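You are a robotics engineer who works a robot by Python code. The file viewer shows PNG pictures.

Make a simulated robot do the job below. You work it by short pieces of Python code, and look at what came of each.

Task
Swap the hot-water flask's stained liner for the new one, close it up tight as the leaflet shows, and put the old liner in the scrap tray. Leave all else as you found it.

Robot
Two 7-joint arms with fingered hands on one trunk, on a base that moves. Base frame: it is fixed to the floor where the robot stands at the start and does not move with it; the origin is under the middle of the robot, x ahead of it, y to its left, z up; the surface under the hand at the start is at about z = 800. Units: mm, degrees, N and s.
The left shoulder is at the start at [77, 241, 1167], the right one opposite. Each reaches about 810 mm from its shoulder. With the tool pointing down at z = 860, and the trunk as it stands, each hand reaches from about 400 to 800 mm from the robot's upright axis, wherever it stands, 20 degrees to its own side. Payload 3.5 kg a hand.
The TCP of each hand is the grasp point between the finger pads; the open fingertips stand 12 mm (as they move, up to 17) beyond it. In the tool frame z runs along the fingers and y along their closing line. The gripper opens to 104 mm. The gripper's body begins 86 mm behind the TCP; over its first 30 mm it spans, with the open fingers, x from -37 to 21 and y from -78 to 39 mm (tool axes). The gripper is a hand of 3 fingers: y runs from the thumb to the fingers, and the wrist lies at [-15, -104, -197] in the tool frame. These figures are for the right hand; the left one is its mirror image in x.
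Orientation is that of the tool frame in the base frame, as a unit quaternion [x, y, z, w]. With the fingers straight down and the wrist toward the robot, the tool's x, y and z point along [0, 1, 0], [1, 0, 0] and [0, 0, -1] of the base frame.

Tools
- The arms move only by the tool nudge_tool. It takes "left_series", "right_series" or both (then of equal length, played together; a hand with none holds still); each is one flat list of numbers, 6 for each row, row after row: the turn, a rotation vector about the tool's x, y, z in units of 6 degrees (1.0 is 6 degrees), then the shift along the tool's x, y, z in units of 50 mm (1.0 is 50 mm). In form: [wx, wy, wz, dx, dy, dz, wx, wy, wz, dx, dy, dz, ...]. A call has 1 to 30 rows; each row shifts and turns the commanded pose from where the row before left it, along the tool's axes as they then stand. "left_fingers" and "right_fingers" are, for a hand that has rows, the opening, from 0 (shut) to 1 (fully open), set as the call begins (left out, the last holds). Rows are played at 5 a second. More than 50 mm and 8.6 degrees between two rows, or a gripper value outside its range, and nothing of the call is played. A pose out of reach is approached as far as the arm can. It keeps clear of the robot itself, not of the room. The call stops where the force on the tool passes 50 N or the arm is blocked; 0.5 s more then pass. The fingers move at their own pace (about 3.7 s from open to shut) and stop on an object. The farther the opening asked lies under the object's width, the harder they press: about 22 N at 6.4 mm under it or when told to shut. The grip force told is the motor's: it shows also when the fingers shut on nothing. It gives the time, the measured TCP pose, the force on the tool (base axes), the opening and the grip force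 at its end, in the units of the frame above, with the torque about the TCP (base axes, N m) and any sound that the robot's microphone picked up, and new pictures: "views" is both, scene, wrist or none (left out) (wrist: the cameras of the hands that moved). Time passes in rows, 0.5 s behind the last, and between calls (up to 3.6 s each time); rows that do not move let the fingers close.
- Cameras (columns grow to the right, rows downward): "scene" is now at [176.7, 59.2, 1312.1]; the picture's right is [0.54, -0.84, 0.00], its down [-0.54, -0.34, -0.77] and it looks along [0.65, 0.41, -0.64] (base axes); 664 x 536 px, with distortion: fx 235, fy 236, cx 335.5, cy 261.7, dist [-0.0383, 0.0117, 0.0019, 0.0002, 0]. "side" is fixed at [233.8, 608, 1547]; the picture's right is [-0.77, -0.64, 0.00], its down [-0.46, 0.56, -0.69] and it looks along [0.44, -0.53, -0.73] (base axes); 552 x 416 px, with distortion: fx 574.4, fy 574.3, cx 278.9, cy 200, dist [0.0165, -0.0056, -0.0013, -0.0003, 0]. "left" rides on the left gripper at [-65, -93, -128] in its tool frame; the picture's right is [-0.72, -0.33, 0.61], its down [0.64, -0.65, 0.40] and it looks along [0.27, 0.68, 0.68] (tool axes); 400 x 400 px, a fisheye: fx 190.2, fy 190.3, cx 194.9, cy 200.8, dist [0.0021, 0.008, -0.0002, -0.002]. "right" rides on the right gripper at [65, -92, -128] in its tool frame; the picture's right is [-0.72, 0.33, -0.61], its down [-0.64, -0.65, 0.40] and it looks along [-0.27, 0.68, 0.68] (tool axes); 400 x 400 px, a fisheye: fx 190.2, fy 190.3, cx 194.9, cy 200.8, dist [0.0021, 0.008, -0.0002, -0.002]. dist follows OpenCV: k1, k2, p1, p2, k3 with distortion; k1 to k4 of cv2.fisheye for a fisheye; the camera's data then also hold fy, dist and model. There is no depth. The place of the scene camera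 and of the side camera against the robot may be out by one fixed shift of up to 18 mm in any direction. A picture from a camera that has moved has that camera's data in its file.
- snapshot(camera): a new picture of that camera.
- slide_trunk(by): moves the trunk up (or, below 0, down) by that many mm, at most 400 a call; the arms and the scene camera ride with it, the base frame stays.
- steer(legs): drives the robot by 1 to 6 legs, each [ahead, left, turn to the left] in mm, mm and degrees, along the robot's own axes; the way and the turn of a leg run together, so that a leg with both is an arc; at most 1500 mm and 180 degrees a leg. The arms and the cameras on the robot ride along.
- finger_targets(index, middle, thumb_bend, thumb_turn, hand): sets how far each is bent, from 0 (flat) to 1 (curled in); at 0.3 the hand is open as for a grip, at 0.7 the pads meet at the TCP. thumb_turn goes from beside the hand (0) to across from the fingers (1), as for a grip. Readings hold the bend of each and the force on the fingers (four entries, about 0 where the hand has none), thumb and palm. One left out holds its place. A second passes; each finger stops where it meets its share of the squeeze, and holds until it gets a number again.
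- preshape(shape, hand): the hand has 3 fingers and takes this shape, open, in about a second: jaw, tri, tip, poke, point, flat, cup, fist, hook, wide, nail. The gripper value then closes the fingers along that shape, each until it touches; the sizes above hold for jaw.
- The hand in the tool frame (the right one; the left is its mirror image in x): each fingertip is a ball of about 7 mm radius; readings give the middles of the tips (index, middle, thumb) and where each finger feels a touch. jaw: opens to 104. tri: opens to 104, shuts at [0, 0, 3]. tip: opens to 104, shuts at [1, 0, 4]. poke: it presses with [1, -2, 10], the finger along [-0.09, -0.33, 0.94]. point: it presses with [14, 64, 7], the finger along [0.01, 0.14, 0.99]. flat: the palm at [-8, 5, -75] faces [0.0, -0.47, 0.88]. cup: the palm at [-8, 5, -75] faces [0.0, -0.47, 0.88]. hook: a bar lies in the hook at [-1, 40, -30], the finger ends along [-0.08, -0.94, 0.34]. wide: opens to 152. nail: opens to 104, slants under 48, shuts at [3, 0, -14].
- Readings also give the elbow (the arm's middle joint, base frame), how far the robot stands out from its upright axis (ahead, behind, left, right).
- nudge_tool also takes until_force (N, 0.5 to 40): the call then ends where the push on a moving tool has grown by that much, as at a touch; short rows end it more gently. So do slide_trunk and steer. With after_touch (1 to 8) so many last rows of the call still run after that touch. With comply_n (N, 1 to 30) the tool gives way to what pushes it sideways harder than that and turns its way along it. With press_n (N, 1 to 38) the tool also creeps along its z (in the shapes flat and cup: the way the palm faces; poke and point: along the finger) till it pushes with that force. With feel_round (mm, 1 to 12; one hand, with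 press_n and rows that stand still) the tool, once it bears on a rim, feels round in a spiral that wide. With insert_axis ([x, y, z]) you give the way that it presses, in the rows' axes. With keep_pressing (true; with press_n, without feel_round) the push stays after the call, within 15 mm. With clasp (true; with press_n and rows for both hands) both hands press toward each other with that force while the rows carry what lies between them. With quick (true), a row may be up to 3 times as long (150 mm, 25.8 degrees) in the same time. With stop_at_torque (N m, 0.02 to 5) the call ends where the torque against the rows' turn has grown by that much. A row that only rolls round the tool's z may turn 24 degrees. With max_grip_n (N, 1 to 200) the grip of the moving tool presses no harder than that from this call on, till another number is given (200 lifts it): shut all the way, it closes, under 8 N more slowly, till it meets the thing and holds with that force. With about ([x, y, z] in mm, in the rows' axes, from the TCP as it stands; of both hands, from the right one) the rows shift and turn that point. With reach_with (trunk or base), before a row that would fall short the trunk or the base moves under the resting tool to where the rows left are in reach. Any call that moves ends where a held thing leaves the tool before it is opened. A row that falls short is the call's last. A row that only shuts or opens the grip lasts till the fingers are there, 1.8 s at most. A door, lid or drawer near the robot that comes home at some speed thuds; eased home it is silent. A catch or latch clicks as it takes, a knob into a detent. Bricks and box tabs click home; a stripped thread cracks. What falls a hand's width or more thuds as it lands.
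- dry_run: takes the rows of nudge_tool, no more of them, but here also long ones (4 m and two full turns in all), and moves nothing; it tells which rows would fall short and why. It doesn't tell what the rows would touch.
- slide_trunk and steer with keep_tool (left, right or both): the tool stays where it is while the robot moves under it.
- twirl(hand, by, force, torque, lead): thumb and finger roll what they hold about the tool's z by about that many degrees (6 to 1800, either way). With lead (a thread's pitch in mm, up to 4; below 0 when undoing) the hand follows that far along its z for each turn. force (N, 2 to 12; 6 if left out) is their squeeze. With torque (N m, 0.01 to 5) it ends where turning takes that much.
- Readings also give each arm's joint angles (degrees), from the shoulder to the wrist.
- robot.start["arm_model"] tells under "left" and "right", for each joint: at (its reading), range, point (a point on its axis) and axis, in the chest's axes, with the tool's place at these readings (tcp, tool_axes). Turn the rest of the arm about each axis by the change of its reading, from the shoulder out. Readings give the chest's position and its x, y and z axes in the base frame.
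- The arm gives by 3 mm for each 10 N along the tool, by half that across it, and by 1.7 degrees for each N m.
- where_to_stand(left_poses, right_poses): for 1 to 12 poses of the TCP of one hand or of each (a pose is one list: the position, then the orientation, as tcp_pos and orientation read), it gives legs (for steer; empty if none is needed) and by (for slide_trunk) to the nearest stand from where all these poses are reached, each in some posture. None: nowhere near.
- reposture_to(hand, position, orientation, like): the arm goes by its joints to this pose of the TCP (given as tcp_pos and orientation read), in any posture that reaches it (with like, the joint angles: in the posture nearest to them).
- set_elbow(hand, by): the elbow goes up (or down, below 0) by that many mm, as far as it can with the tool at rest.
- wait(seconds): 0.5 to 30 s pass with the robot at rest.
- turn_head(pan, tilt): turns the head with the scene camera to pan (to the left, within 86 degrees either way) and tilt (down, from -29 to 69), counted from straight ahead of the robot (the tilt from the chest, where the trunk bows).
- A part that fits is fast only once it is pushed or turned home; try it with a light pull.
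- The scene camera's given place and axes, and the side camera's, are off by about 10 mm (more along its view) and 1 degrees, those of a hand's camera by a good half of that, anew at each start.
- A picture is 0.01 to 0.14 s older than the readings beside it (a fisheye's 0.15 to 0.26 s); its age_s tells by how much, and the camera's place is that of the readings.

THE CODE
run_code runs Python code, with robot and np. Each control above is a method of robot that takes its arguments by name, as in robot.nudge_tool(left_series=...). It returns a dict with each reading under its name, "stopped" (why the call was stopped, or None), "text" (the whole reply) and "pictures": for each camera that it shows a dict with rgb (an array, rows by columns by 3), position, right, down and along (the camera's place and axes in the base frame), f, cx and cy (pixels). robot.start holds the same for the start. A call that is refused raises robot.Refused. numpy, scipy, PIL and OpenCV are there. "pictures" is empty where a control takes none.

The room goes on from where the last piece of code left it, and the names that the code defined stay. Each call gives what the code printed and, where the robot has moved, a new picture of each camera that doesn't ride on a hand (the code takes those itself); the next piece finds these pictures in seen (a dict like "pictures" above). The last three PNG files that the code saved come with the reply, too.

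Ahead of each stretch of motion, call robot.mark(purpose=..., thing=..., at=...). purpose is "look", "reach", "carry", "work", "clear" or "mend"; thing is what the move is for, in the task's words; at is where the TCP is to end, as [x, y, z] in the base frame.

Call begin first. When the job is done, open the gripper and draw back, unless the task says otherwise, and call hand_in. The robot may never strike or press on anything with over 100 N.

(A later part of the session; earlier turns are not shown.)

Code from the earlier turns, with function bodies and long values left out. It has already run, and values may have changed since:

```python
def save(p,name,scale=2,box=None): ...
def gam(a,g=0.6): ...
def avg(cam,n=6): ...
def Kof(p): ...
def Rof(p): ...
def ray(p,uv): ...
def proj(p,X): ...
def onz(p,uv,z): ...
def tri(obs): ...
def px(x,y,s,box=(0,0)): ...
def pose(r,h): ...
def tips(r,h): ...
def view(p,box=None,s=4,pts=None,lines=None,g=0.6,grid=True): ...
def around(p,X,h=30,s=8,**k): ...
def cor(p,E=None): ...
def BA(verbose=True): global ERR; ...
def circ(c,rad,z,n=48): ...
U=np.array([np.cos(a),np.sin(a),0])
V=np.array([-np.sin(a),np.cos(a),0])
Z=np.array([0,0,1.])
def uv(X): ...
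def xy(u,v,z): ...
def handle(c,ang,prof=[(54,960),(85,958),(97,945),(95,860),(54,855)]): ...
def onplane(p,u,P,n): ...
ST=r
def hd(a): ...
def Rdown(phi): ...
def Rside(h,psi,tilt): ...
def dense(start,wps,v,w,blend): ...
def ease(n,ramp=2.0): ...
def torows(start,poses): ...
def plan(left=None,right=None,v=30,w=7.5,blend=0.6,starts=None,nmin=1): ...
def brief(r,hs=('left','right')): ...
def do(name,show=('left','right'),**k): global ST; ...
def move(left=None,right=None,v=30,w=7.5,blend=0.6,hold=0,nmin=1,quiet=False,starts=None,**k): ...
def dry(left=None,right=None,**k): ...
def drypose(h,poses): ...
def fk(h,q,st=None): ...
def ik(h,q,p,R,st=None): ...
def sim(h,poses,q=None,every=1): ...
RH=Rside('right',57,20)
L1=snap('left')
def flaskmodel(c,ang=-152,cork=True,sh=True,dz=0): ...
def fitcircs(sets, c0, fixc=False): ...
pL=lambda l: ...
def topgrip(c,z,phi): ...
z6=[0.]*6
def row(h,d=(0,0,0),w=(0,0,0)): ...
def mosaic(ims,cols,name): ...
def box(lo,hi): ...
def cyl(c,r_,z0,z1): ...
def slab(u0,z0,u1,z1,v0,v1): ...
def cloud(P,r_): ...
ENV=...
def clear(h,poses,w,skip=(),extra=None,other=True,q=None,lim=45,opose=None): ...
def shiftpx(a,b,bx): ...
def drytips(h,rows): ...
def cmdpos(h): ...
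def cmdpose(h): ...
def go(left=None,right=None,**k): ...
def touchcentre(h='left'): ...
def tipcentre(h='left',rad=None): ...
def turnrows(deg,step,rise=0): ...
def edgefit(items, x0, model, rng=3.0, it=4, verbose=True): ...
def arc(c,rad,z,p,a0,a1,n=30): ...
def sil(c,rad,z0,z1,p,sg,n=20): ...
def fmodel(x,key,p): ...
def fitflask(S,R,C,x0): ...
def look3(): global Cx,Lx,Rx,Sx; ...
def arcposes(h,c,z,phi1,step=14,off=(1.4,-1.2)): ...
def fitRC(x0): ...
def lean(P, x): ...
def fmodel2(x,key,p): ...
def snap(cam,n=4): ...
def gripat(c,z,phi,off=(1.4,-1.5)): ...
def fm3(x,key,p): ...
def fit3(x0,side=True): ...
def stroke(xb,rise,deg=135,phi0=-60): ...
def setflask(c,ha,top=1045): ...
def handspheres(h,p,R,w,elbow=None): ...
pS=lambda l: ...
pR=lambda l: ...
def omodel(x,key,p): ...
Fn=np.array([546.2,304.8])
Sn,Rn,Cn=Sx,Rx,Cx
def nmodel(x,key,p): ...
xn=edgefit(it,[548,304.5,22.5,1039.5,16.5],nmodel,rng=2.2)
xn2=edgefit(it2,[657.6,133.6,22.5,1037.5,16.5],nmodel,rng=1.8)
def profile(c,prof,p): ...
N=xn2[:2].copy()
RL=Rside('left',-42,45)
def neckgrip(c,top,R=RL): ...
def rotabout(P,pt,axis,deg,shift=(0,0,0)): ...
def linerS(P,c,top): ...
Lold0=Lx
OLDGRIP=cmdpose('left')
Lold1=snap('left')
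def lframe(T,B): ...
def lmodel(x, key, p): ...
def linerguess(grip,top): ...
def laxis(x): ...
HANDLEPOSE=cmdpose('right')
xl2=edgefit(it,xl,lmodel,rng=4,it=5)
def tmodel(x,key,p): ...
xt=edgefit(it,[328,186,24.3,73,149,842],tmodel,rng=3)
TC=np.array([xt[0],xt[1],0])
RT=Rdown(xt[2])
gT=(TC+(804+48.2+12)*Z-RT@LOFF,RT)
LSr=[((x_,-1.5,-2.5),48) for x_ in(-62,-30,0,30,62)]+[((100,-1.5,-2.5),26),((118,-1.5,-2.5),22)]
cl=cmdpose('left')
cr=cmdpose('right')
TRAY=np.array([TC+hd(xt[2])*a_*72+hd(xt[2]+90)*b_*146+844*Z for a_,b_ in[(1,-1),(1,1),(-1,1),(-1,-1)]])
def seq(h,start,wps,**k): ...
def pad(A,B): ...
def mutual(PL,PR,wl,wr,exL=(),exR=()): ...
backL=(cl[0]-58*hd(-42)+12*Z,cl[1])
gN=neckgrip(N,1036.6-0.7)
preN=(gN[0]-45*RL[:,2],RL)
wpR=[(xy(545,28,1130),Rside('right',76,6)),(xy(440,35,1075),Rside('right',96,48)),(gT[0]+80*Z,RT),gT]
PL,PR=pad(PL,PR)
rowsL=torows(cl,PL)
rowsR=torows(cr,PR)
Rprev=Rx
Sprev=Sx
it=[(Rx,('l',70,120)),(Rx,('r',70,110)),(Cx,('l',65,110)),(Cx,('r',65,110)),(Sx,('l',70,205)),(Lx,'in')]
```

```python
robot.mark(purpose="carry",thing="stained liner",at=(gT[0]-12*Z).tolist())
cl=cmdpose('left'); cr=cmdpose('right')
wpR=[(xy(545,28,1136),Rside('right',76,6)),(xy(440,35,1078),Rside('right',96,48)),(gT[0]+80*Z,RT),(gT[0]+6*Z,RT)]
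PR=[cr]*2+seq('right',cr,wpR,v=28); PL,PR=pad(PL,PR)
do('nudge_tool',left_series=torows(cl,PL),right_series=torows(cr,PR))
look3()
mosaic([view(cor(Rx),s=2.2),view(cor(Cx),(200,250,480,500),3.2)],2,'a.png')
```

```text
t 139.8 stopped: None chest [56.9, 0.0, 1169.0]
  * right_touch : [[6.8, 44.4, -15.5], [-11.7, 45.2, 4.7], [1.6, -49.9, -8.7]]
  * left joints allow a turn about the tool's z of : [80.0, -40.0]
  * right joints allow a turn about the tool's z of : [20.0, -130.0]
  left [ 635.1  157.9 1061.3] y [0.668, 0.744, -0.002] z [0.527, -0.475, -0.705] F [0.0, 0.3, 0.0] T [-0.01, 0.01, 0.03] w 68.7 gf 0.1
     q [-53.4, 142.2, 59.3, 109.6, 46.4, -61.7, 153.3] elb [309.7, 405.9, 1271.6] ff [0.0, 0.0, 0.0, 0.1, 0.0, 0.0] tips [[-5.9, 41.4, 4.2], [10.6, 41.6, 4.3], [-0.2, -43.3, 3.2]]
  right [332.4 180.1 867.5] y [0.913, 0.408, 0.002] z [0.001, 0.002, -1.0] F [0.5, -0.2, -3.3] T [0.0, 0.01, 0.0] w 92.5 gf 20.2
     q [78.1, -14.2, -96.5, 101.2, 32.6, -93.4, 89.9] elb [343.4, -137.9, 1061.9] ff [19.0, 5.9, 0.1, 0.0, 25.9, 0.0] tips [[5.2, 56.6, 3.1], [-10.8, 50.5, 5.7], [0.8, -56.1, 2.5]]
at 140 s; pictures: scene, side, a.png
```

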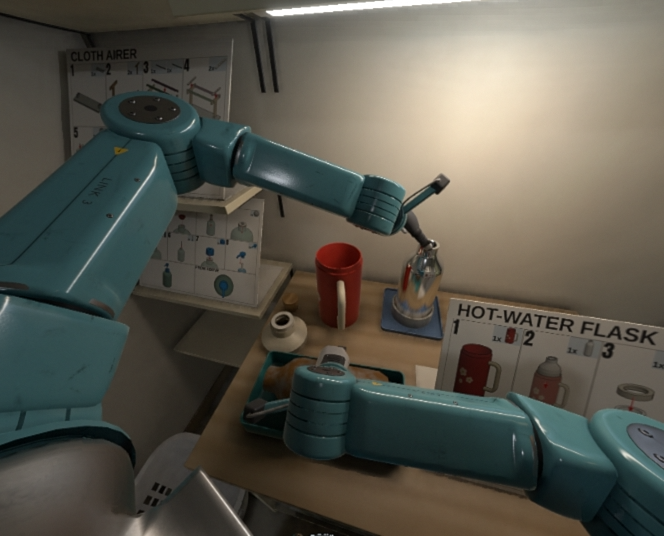

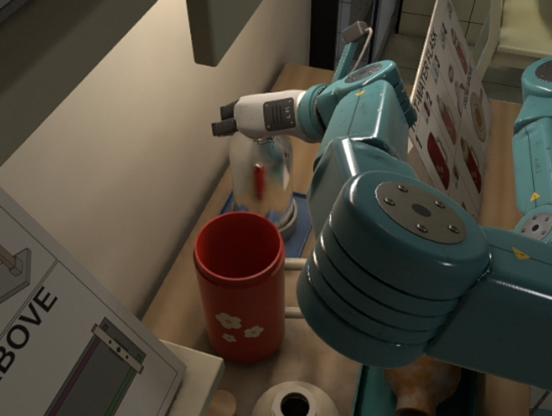

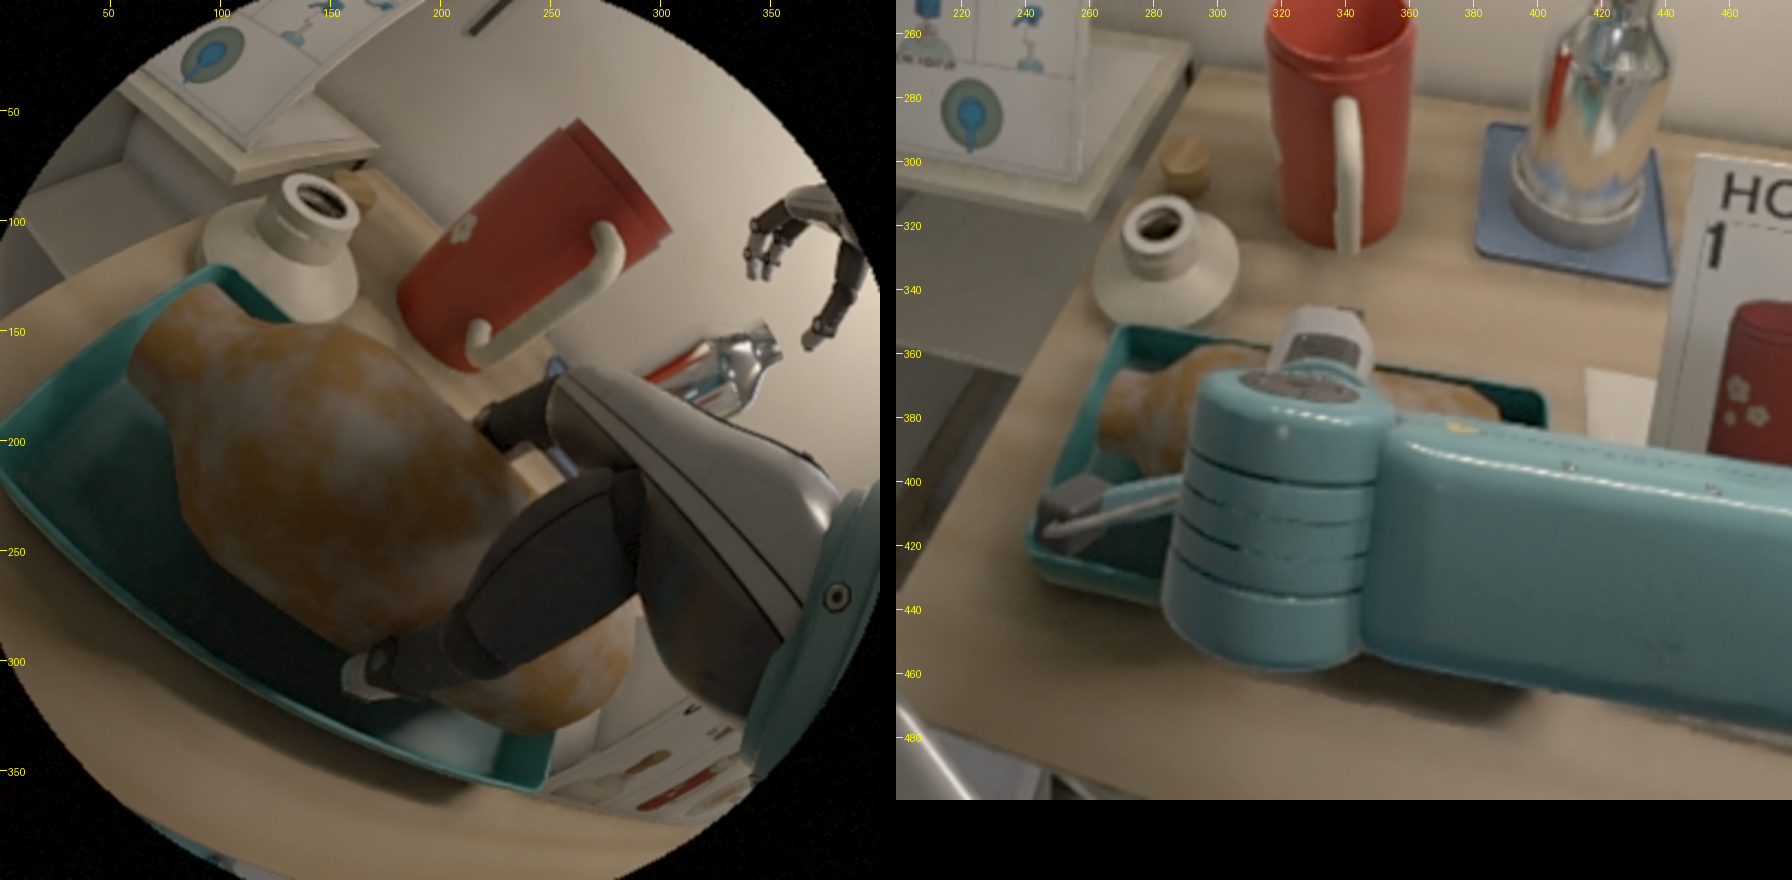

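```python
def hmodel(x,key,p):
    P,R=pose(ST,'right'); T=P+R@np.array([120,x[0],x[1]]); B=P+R@np.array([-80,x[2],x[3]]); d=(B-T)/np.linalg.norm(B-T)
    e=p['position']-T; e=e-d*(e@d); D=np.linalg.norm(e); e/=D; f=np.cross(-d,e); k,s0,s1=key
    t=(-1 if k=='l' else 1)*np.arccos(48.2/D); return T+d*np.linspace(s0,s1,20)[:,None]+48.2*(np.cos(t)*e+np.sin(t)*f)
it=[(Rx,('l',65,110)),(Rx,('r',65,105)),(Rx,('l',160,200)),(Rx,('r',130,150))]
xh=edgefit(it,[-1.5,1,-1.5,-5],hmodel,rng=4)
xt2=edgefit([(Rx,'near'),(Rx,'left'),(Rx,('far',.6,.9)),(Rx,('right',-.9,-.4))],xt,lambda x,k,p:tmodel(np.r_[x[:2],xt[2:]],k,p),rng=4)
mosaic([view(cor(Rx),s=3,lines=[hmodel(xh,k,p) for p,k in it]+[tmodel(xt,k,Rx) for k in('far','near','left','right')])],1,'a.png')
```

```text
fit [-3.15, -5.38, -3.16, 0.56] med 0.18 n 72
fit [327.92, 186.79, 24.16, 73.2, 147.56, 845.92] med 0.23 n 75
at 140 s; pictures: a.png
```

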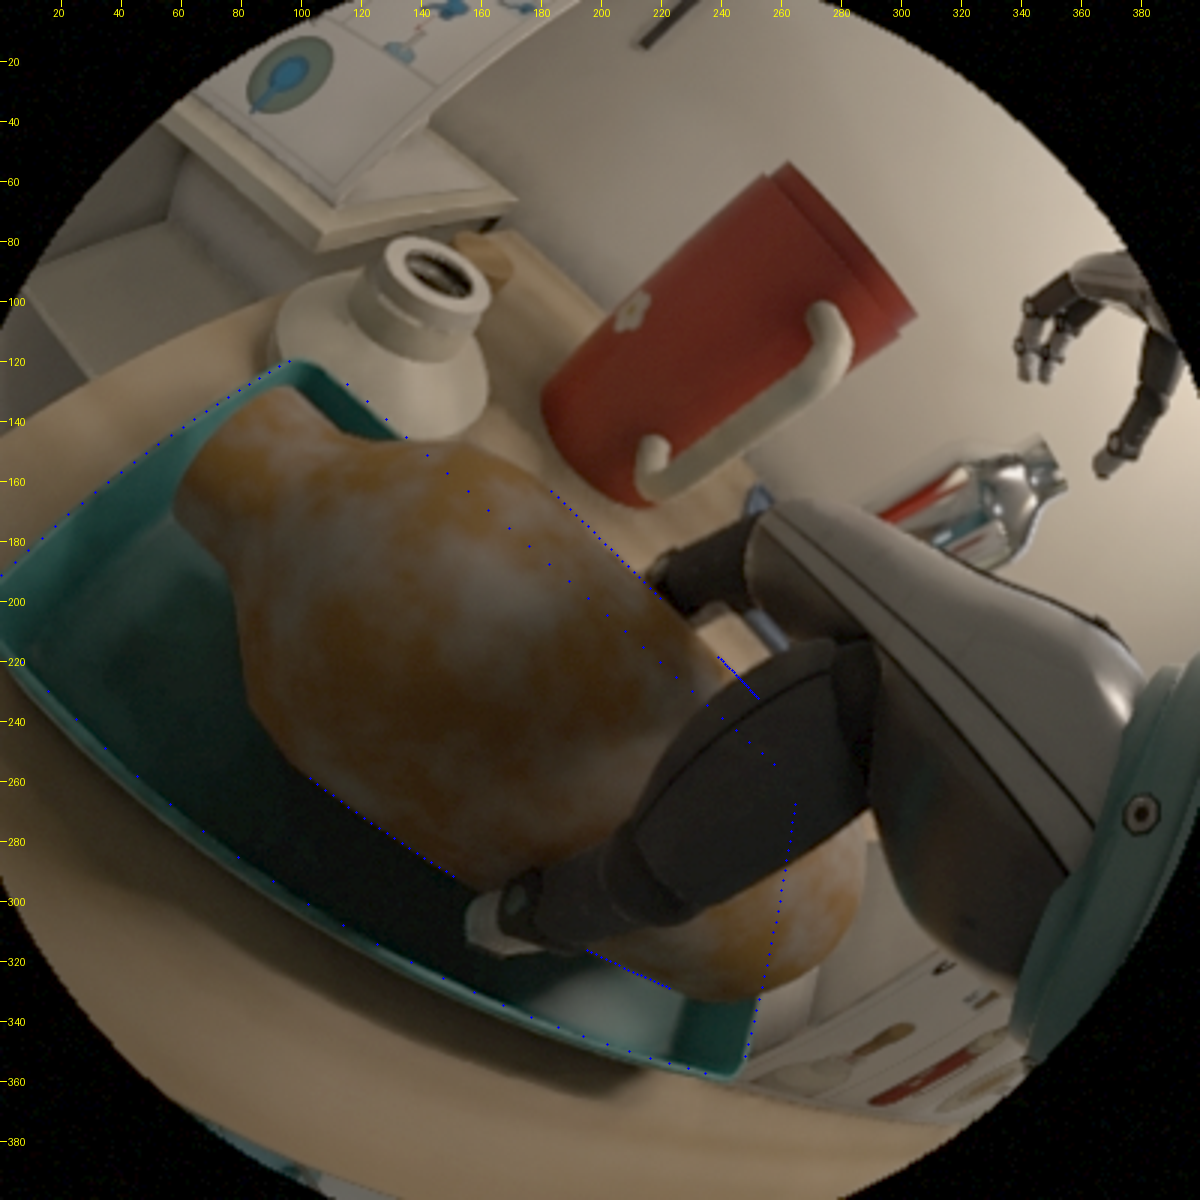

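```python
Lnew0=Lx; Rnew0=Rx; Sshell=Sx; Cshell=Cx
do('nudge_tool',show=('right',),right_series=row('right',(0,0,-4))*2+row('right',(0,0,-2.2))*9,until_force=3)
look3()
mosaic([view(cor(Rx),s=2.2),view(cor(Lx),s=2.2,lines=[circ(N,23,1036.4),circ(N,16.6,1036.4)])],2,'a.png')
```

```text
t 141.9 stopped: stopped in row 8 (right hand): the force on the tool changed by as much as was asked; the commanded pose now lies on the row's line, as far along as the tool got chest [56.8, 0.0, 1168.8]
  * right_touch : [[6.9, 43.2, -15.9], [-11.1, 44.8, 5.2], [-0.1, -49.5, -9.3]]
  * right joints allow a turn about the tool's z of : [30.0, -130.0]
  * stopped in row 8 (right hand) : the force on the tool changed by as much as was asked; the commanded pose now lies on the row's line, as far along as the tool got
  right [332.9 180.  850.8] y [0.913, 0.408, 0.002] z [0.001, 0.002, -1.0] F [-0.2, 0.3, -2.5] T [0.03, -0.03, 0.02] w 92.5 gf 20.0
     q [68.4, -13.2, -93.0, 100.2, 23.8, -95.9, 82.8] elb [324.2, -145.0, 1021.2] ff [18.8, 6.1, 0.1, 0.1, 26.0, 0.1] tips [[5.2, 56.6, 3.1], [-10.8, 50.5, 5.7], [0.8, -56.1, 2.5]]
at 142 s; pictures: scene, side, a.png
```

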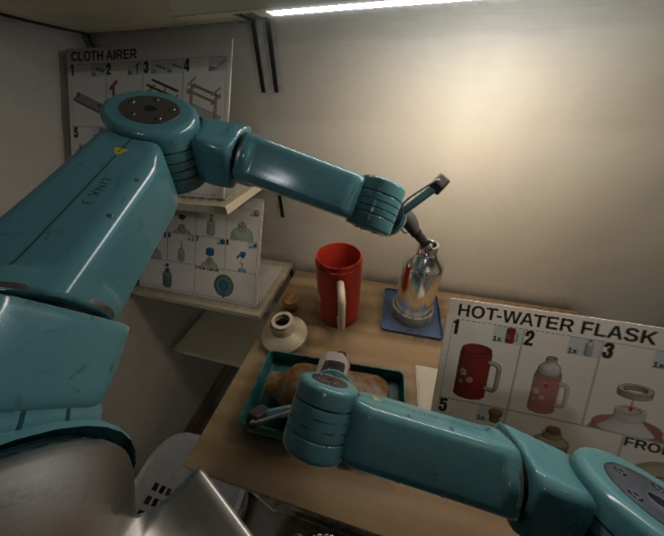

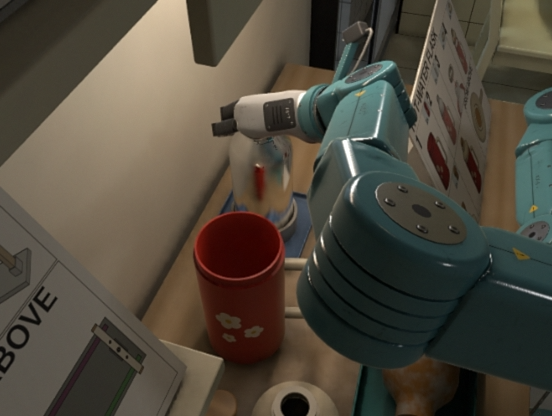

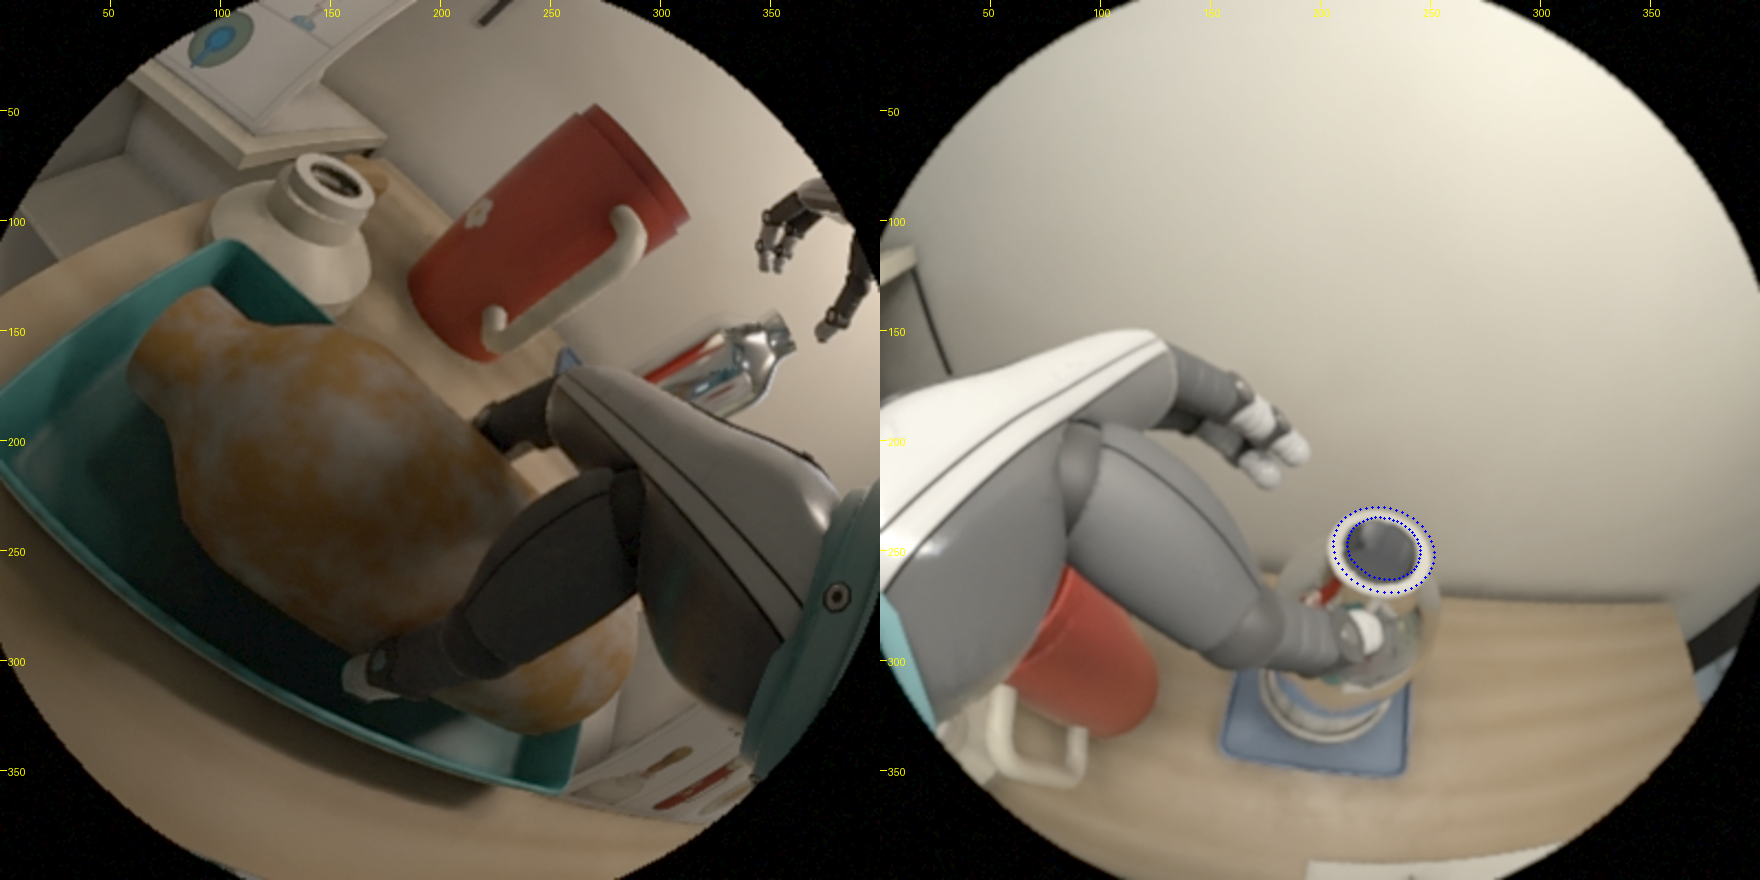

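```python
it2=[(Sn,'out'),(Sn,'in'),(Rn,'top'),(Rn,'r'),(Cn,'in'),(L1,'out'),(L1,'in'),(Lx,'out'),(Lx,'in'),(Lnew0,'out'),(Lnew0,'in'),(Rprev,'in')]
xn3=edgefit(it2,xn2,nmodel,rng=2.5)
print('old liner seen from the left camera alone',edgefit([(Lold0,'in'),(Lold0,'out')],xn[:2],lambda x,k,p:nmodel(np.r_[x,xn[2:]],k,p)),xn[:2])
print('new liner seen from the left camera alone',edgefit([(Lx,'in'),(Lx,'out'),(Lnew0,'in'),(Lnew0,'out')],xn3[:2],lambda x,k,p:nmodel(np.r_[x,xn3[2:]],k,p)))
do('nudge_tool',show=('right',),right_series=row('right',(0,0,-1.6)))
robot.mark(purpose="clear",thing="stained liner",at=(gT[0]+70*Z).tolist())
do('nudge_tool',show=('right',),right_series=z6,right_fingers=0.72)
gN=neckgrip(xn3[:2],xn3[3]-1.2); cr=cmdpose('right')
robot.mark(purpose="reach",thing="new liner",at=gN[0].tolist())
go(left=[gN],right=[(cr[0]+85*Z,cr[1])],v=20)
look3()
mosaic([view(cor(Lold0),(120,150,320,330),4.5),view(cor(Lx),(120,150,320,330),4.5),view(cor(Rx),s=2.2)],2,'a.png')
```

```text
fit [656.52, 134.16, 23.09, 1036.15, 16.82] med 0.25 n 397
fit [544.34, 305.53] med 0.2 n 90
old liner seen from the left camera alone [544.3 305.5] [547.1 304.5]
fit [656.38, 134.13] med 0.2 n 182
new liner seen from the left camera alone [656.4 134.1]
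t 142.4 stopped: None chest [56.6, 0.0, 1168.9]
  * right_touch : [[6.9, 43.7, -16.4], [-11.4, 45.0, 4.9], [-0.3, -50.0, -9.5]]
  * right joints allow a turn about the tool's z of : [30.0, -130.0]
  right [332.9 180.3 850.6] y [0.913, 0.408, 0.005] z [0.003, 0.005, -1.0] F [-0.7, -0.9, 1.9] T [-0.01, 0.01, -0.06] w 92.5 gf 20.2
     q [68.3, -13.2, -93.0, 100.2, 23.7, -95.7, 82.8] elb [324.2, -145.0, 1021.2] ff [19.0, 5.8, 0.0, 0.1, 26.5, 0.0] tips [[5.2, 56.6, 3.1], [-10.8, 50.5, 5.7], [0.8, -56.1, 2.5]]
t 144.3 stopped: None chest [56.6, -0.1, 1168.9]
  * left_mean force : [0.03, -0.03, 0.03]
  * right_mean force : [-0.07, 0.0, -0.44]
  * right_touch : [None, None, [1.4, -50.0, -19.1]]
  * right joints allow a turn about the tool's z of : [30.0, -130.0]
  right [332.7 180.  850.9] y [0.913, 0.408, 0.002] z [0.0, 0.004, -1.0] F [-1.3, -1.1, 0.5] T [0.03, -0.02, -0.03] w 109.0 gf 0.0
     q [68.3, -13.2, -93.0, 100.2, 23.8, -95.8, 82.7] elb [324.2, -145.0, 1021.2] ff [0.0, 0.0, 0.0, 0.0, 0.7, 0.0] tips [[6.1, 62.0, 1.4], [-10.8, 60.8, 2.0], [0.2, -63.2, -0.4]]
t 146.2 stopped: None chest [56.8, -0.2, 1167.9]
  * left joints allow a turn about the tool's z of : [80.0, -10.0]
  * right joints allow a turn about the tool's z of : [20.0, -110.0]
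  left [ 655.5  136.7 1029. ] y [0.668, 0.744, -0.001] z [0.528, -0.475, -0.704] F [-0.2, 0.1, 0.0] T [0.0, 0.05, 0.02] w 68.7 gf 0.0
     q [-61.3, 146.7, 62.6, 103.1, 42.3, -61.9, 154.0] elb [332.1, 385.4, 1242.1] ff [0.0, 0.0, 0.0, 0.0, 0.0, 0.0] tips [[-5.9, 41.4, 4.2], [10.6, 41.6, 4.3], [-0.2, -43.3, 3.2]]
  right [332.9 180.2 936.3] y [0.913, 0.408, 0.003] z [0.002, 0.003, -1.0] F [-0.6, 0.2, 0.6] T [-0.01, 0.03, -0.02] w 110.2 gf 0.0
     q [83.0, -15.5, -87.4, 104.4, 38.7, -100.8, 87.2] elb [346.2, -128.8, 1087.4] ff [0.0, 0.1, 0.1, 0.0, 0.0, 0.0] tips [[6.6, 61.2, 1.0], [-10.8, 60.8, 2.0], [0.1, -62.2, 0.1]]
at 146 s; pictures: scene, side, a.png
```

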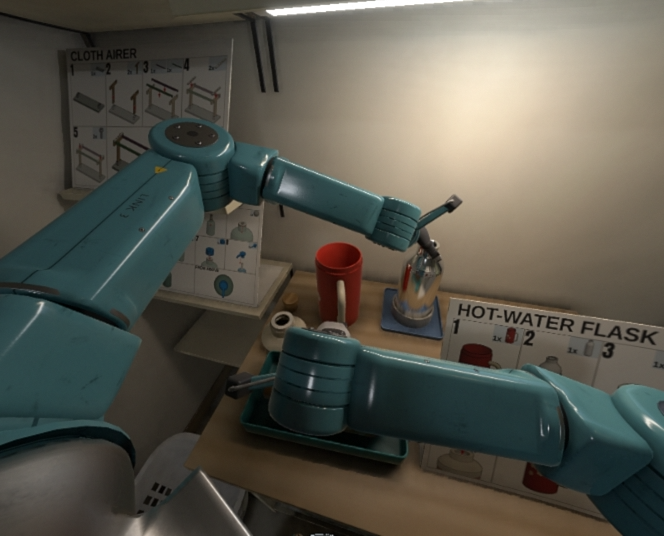

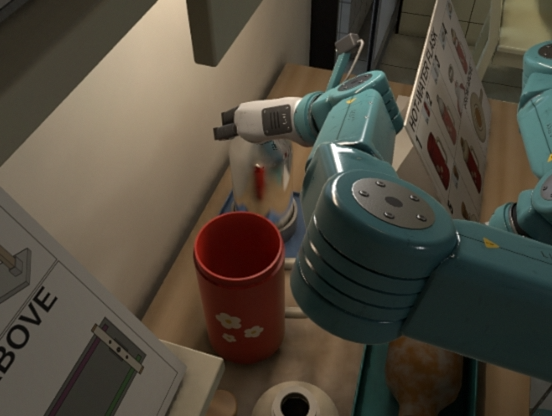

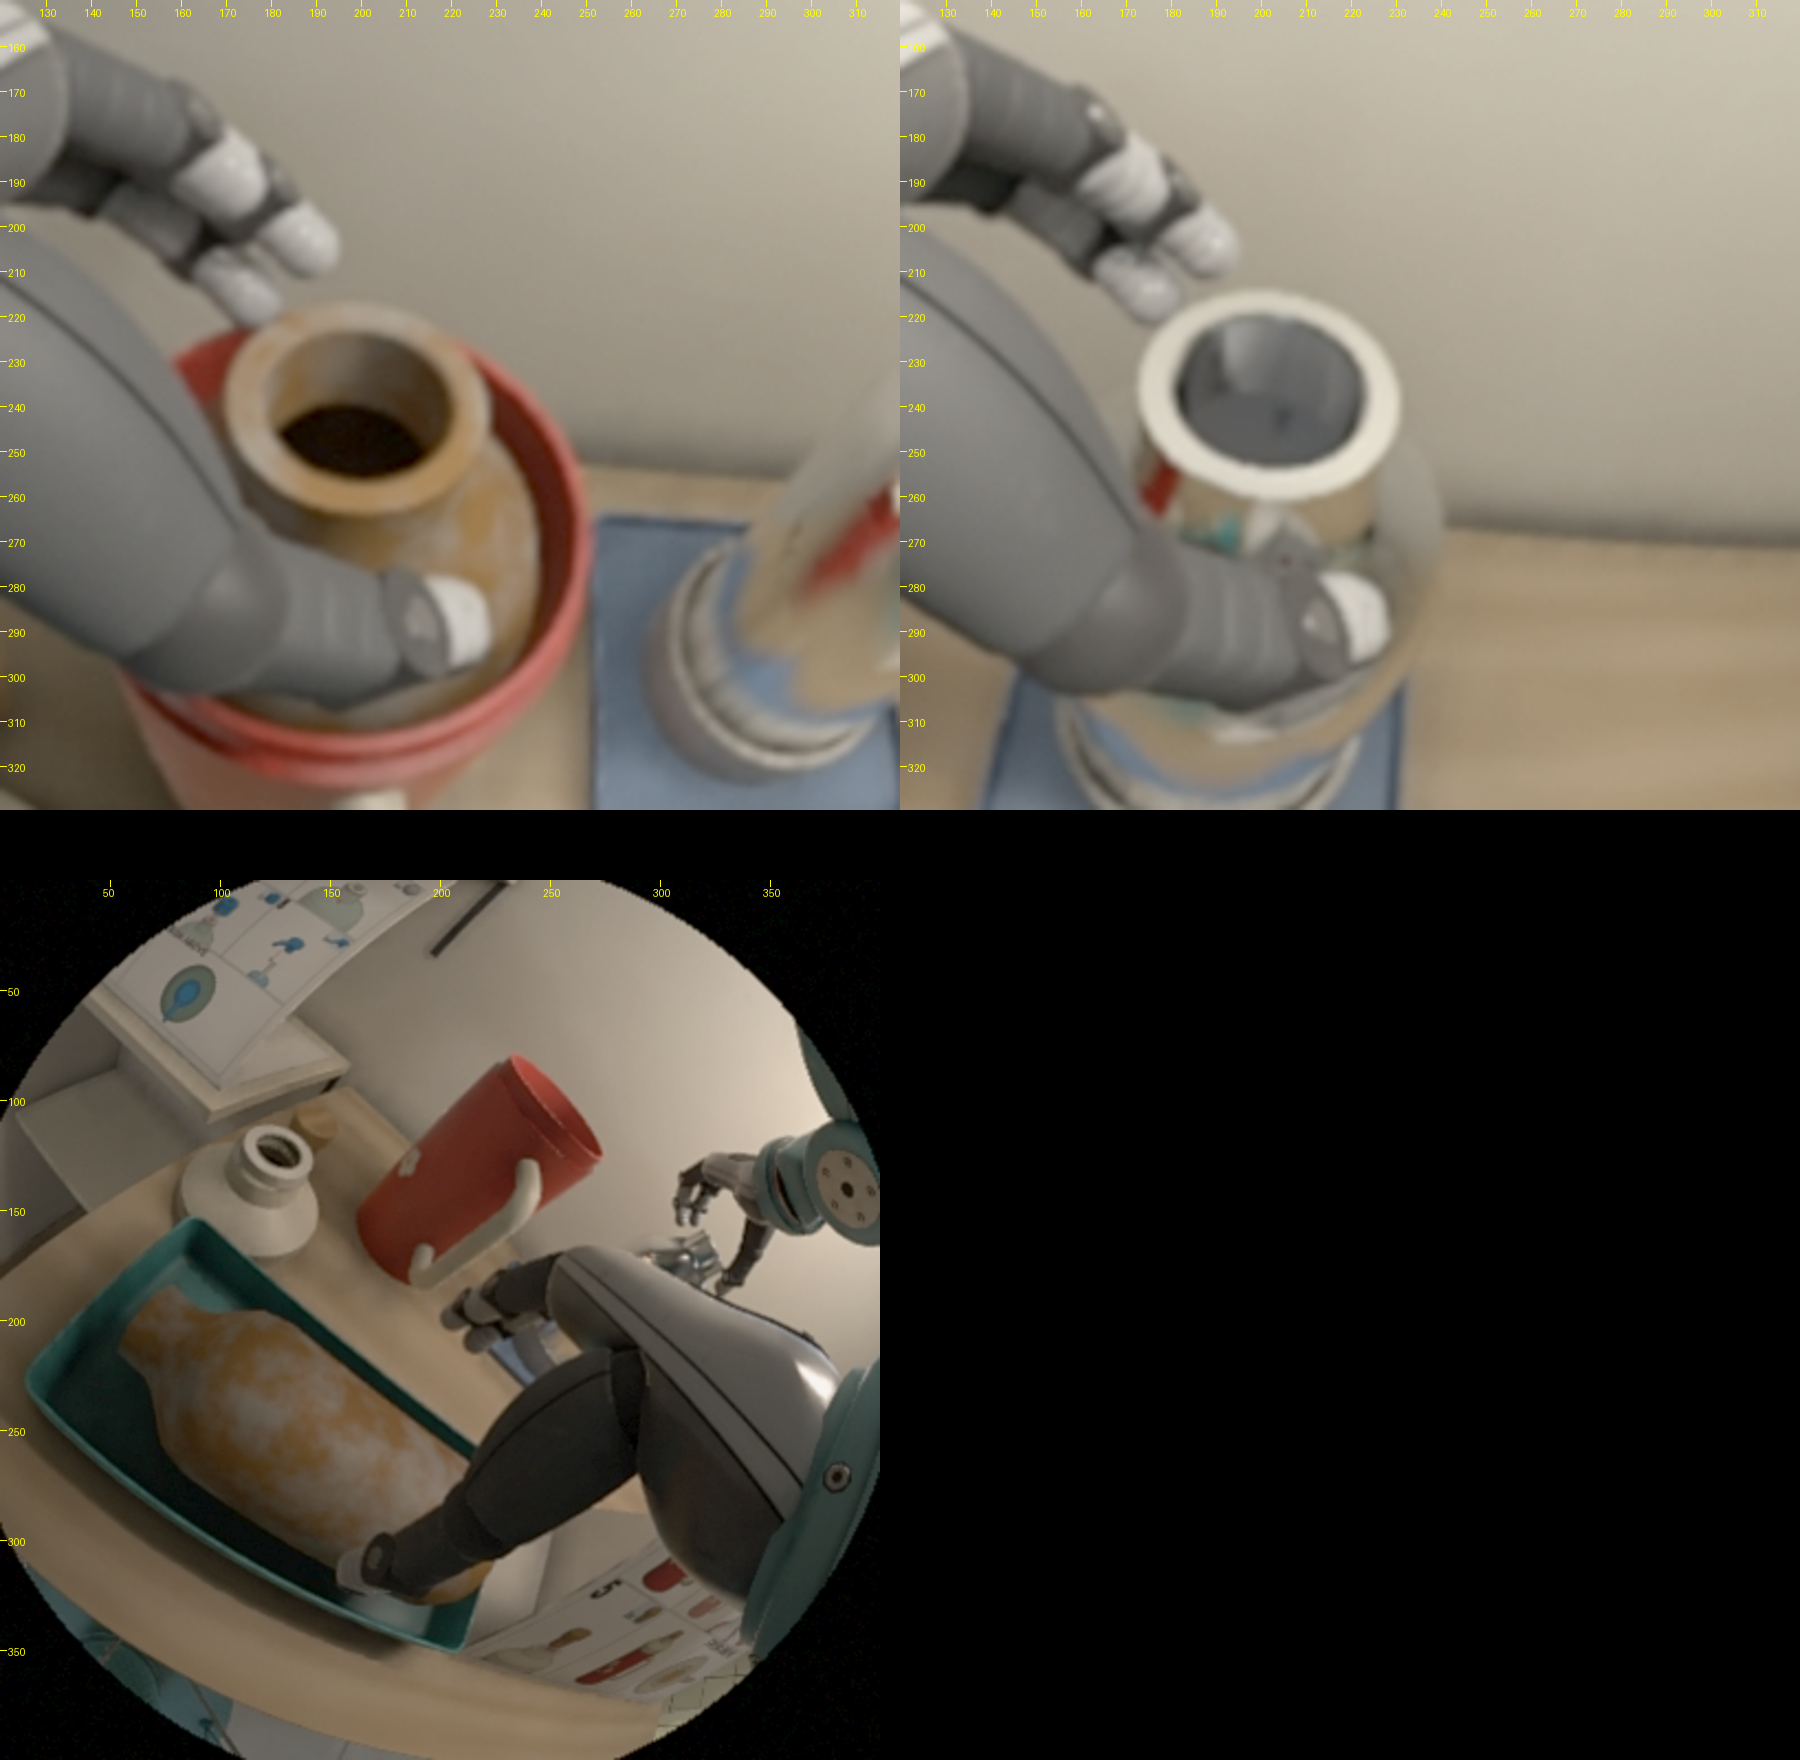

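```python
a_=edgefit([(Lold1,'in')],xn[:2],lambda x,k,p:nmodel(np.r_[x,xn[2:]],k,p),rng=4); relO=a_-OLDGRIP[0][:2]
cl=cmdpose('left'); cr=cmdpose('right')
b_=edgefit([(Lx,'in'),(Lx,'out')],xn3[:2],lambda x,k,p:nmodel(np.r_[x,xn3[2:]],k,p),rng=4); relN=b_-cl[0][:2]
print(relO,relN,relN-relO,cl[0])
def smodel(x,key,p):
    c=x[:2]
    return {'l':lambda:sil(c,56,830,980,p,-1,30),'r':lambda:sil(c,56,830,980,p,1,30),'out':lambda:arc(c,53.5,1005.3,p,95,265,30),'in':lambda:arc(c,50.4,1005.3,p,-175,175,50)}[key]()
xs=edgefit([(Sx,k) for k in('l','r','out','in')]+[(Cx,k) for k in('l','r','out')]+[(Rx,k) for k in('l','r')],Fn,smodel)
ENV['oldlying']=cloud(np.array([TC+hd(xt[2]+90)*s-3*hd(xt[2])+852*Z for s in range(-70,71,10)]),49)
PR=seq('right',cr,[(xy(420,30,975),Rside('right',92,58)),(HANDLEPOSE[0]-50*RH[:,2],HANDLEPOSE[1])],v=22,w=7)
PR=seq('right',cr,[(xy(420,30,975),Rside('right',92,58)),(HANDLEPOSE[0]-55*RH[:,2],HANDLEPOSE[1]),(HANDLEPOSE[0]-1*RH[:,2],HANDLEPOSE[1])],v=13,w=7)
clear('right',PR[:8],100); clear('right',PR,38); print(robot.dry_run(right_series=torows(cr,PR))['text'])
```

```text
fit [543.71, 307.02] med 0.27 n 40
fit [656.59, 133.72] med 0.2 n 92
[-2.8 -0.9] [-0.  -3.7] [ 2.8 -2.8] [ 656.6  137.4 1028. ]
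fit [546.44, 304.45] med 0.21 n 247
right 8 poses; thumbtip/oldlying 37@0 | q [ 71.  -4. -80. 114.  18. -92. 115.] elbow uv [ 246. -307. 1028.]
right 20 poses; thumbtip/handle 6@16, tip/flask 6@19, thumb/handle 13@19, tip/handle 14@16, thumbtip/oldlying 25@0, finger/handle 26@19, thumbtip/flask 28@19, tip/oldlying 29@0, knuckle/handle 30@19, finger/flask 31@19, palm/handle 31@19, ring/oldlying 31@19, wrist/oldlying 40@19, neck/oldlying 43@19, palm/oldlying 43@16 | q [ 56. -17. -87.  79. -25. -77. 157.] elbow uv [ 215. -219.  975.]
every row is in reach
right fingertips at the last pose, as now bent (base frame): [[531.0, 228.0, 936.0], [528.0, 224.0, 919.0], [426.0, 293.0, 931.0]]
at 146 s; pictures: scene, side
```

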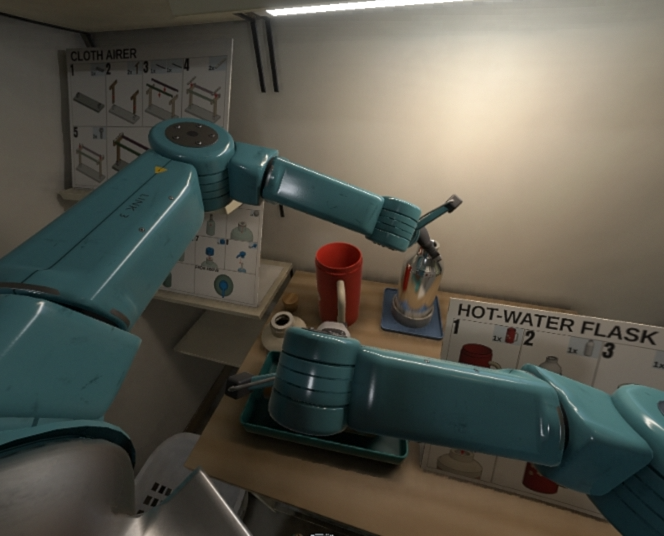

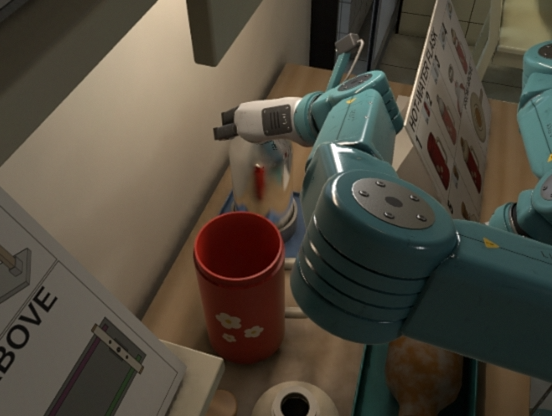

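```python
Fn=np.array([546.3,304.6])
rowsR=torows(cr,PR); rowsL=row('left',(2.4,-2.4,0))+z6*(len(PR)-1)
robot.mark(purpose="reach",thing="new liner and flask's handle",at=(cl[0]+np.array([2.4,-2.4,0])).tolist())
do('nudge_tool',left_series=rowsL,right_series=rowsR,left_fingers=0,right_fingers=0.24,max_grip_n=20)
NEWGRIP=cmdpose('left'); print(tips(ST,'left'))
look3(); Lnew1=Lx
NL=NEWGRIP[0][:2]+(np.array([547.1,305.2])-OLDGRIP[0][:2]); NT=1036.3; print(NL)
def linerS(P,c,top): return [(P[1].T@(np.array([c[0],c[1],top-d])-P[0]),48.3) for d in (60,90,125,160,181)]+[(P[1].T@(np.array([c[0]+36*np.cos(t),c[1]+36*np.sin(t),top-213])-P[0]),10) for t in np.linspace(0,6.28,10,endpoint=False)]
LSn=linerS(NEWGRIP,NL,NT)
def linerpose(footxy,footz,lean=0):
    P=(NEWGRIP[0]+np.array([footxy[0]-NL[0],footxy[1]-NL[1],footz-(NT-229)]),NEWGRIP[1])
    return rotabout(P,np.array([footxy[0],footxy[1],footz]),V,-lean)
ENV.pop('new');ENV.pop('newneck'); ENV['stand']=cyl(N,54,802,842)
wp=[linerpose(NL,866),linerpose(xy(625,-95,0),960,2),linerpose(xy(605,-55,0),1022,4),linerpose(Fn+2*U[:2],1020,5)]
PL=seq('left',NEWGRIP,wp,v=24); clear('left',PL,38,extra=LSn,skip=('table',)); print(robot.dry_run(left_series=torows(NEWGRIP,PL))['text'])
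for p,R in PL[:5]: print(p-NEWGRIP[0])
mosaic([view(cor(Lold1),(120,150,320,330),4.5),view(cor(Lx),(120,150,320,330),4.5),view(cor(Rx),s=2.2),view(cor(Rx),(160,30,270,140),8)],2,'a.png')
```

```text
t 150.6 stopped: None chest [58.0, -0.3, 1170.2]
  * left_touch : [[-6.7, 18.1, 4.2], [10.7, 20.1, 7.3], [0.0, -25.5, 4.2]]
  * left joints allow a turn about the tool's z of : [80.0, 0.0]
  * right joints allow a turn about the tool's z of : [20.0, -200.0]
  left [ 659.5  135.9 1027.3] y [0.668, 0.745, 0.001] z [0.529, -0.473, -0.705] F [0.3, -0.1, 0.2] T [0.04, 0.04, 0.01] w 35.3 gf 19.8
     q [-63.1, 146.7, 64.5, 102.2, 41.9, -62.6, 152.7] elb [336.7, 385.5, 1235.2] ff [12.5, 9.2, 0.1, 0.1, 19.2, 0.0] tips [[-6.8, 23.3, 3.9], [10.3, 24.2, 4.3], [-0.5, -30.8, 2.9]]
  right [478.  260.2 931.6] y [0.837, -0.548, -0.003] z [0.512, 0.784, -0.35] F [0.3, 0.2, -0.5] T [0.02, 0.01, -0.02] w 32.8 gf 0.0
     q [56.4, -17.5, -87.9, 78.8, -24.9, -77.5, 157.5] elb [280.0, -120.3, 979.0] ff [0.0, 0.1, 0.0, 0.0, 0.0, 0.1] tips [[5.9, 24.6, 4.0], [-10.9, 24.7, 3.7], [0.0, -25.9, 3.6]]
[[ 680.7  148.2 1029.4]
 [ 672.5  156.7 1017. ]
 [ 640.7  111.4 1025.6]]
[659.4 132. ]
left 19 poses; held/stand -29@0, held/flask 12@18, cam/valance 42@18 | q [-30. 109.  73. 122.  69. -74. 116.] elbow uv [ 343.  419. 1258.]
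every row is in reach
left fingertips at the last pose, as now bent (base frame): [[551.0, 312.0, 1244.0], [543.0, 322.0, 1231.0], [511.0, 277.0, 1236.0]]
[-0.   0.   5.9]
[-0.   0.  20.1]
[-0.5  0.1 42.7]
[-4.6  0.8 64.2]
[-14.    2.5  84.4]
at 151 s; pictures: scene, side, a.png
```

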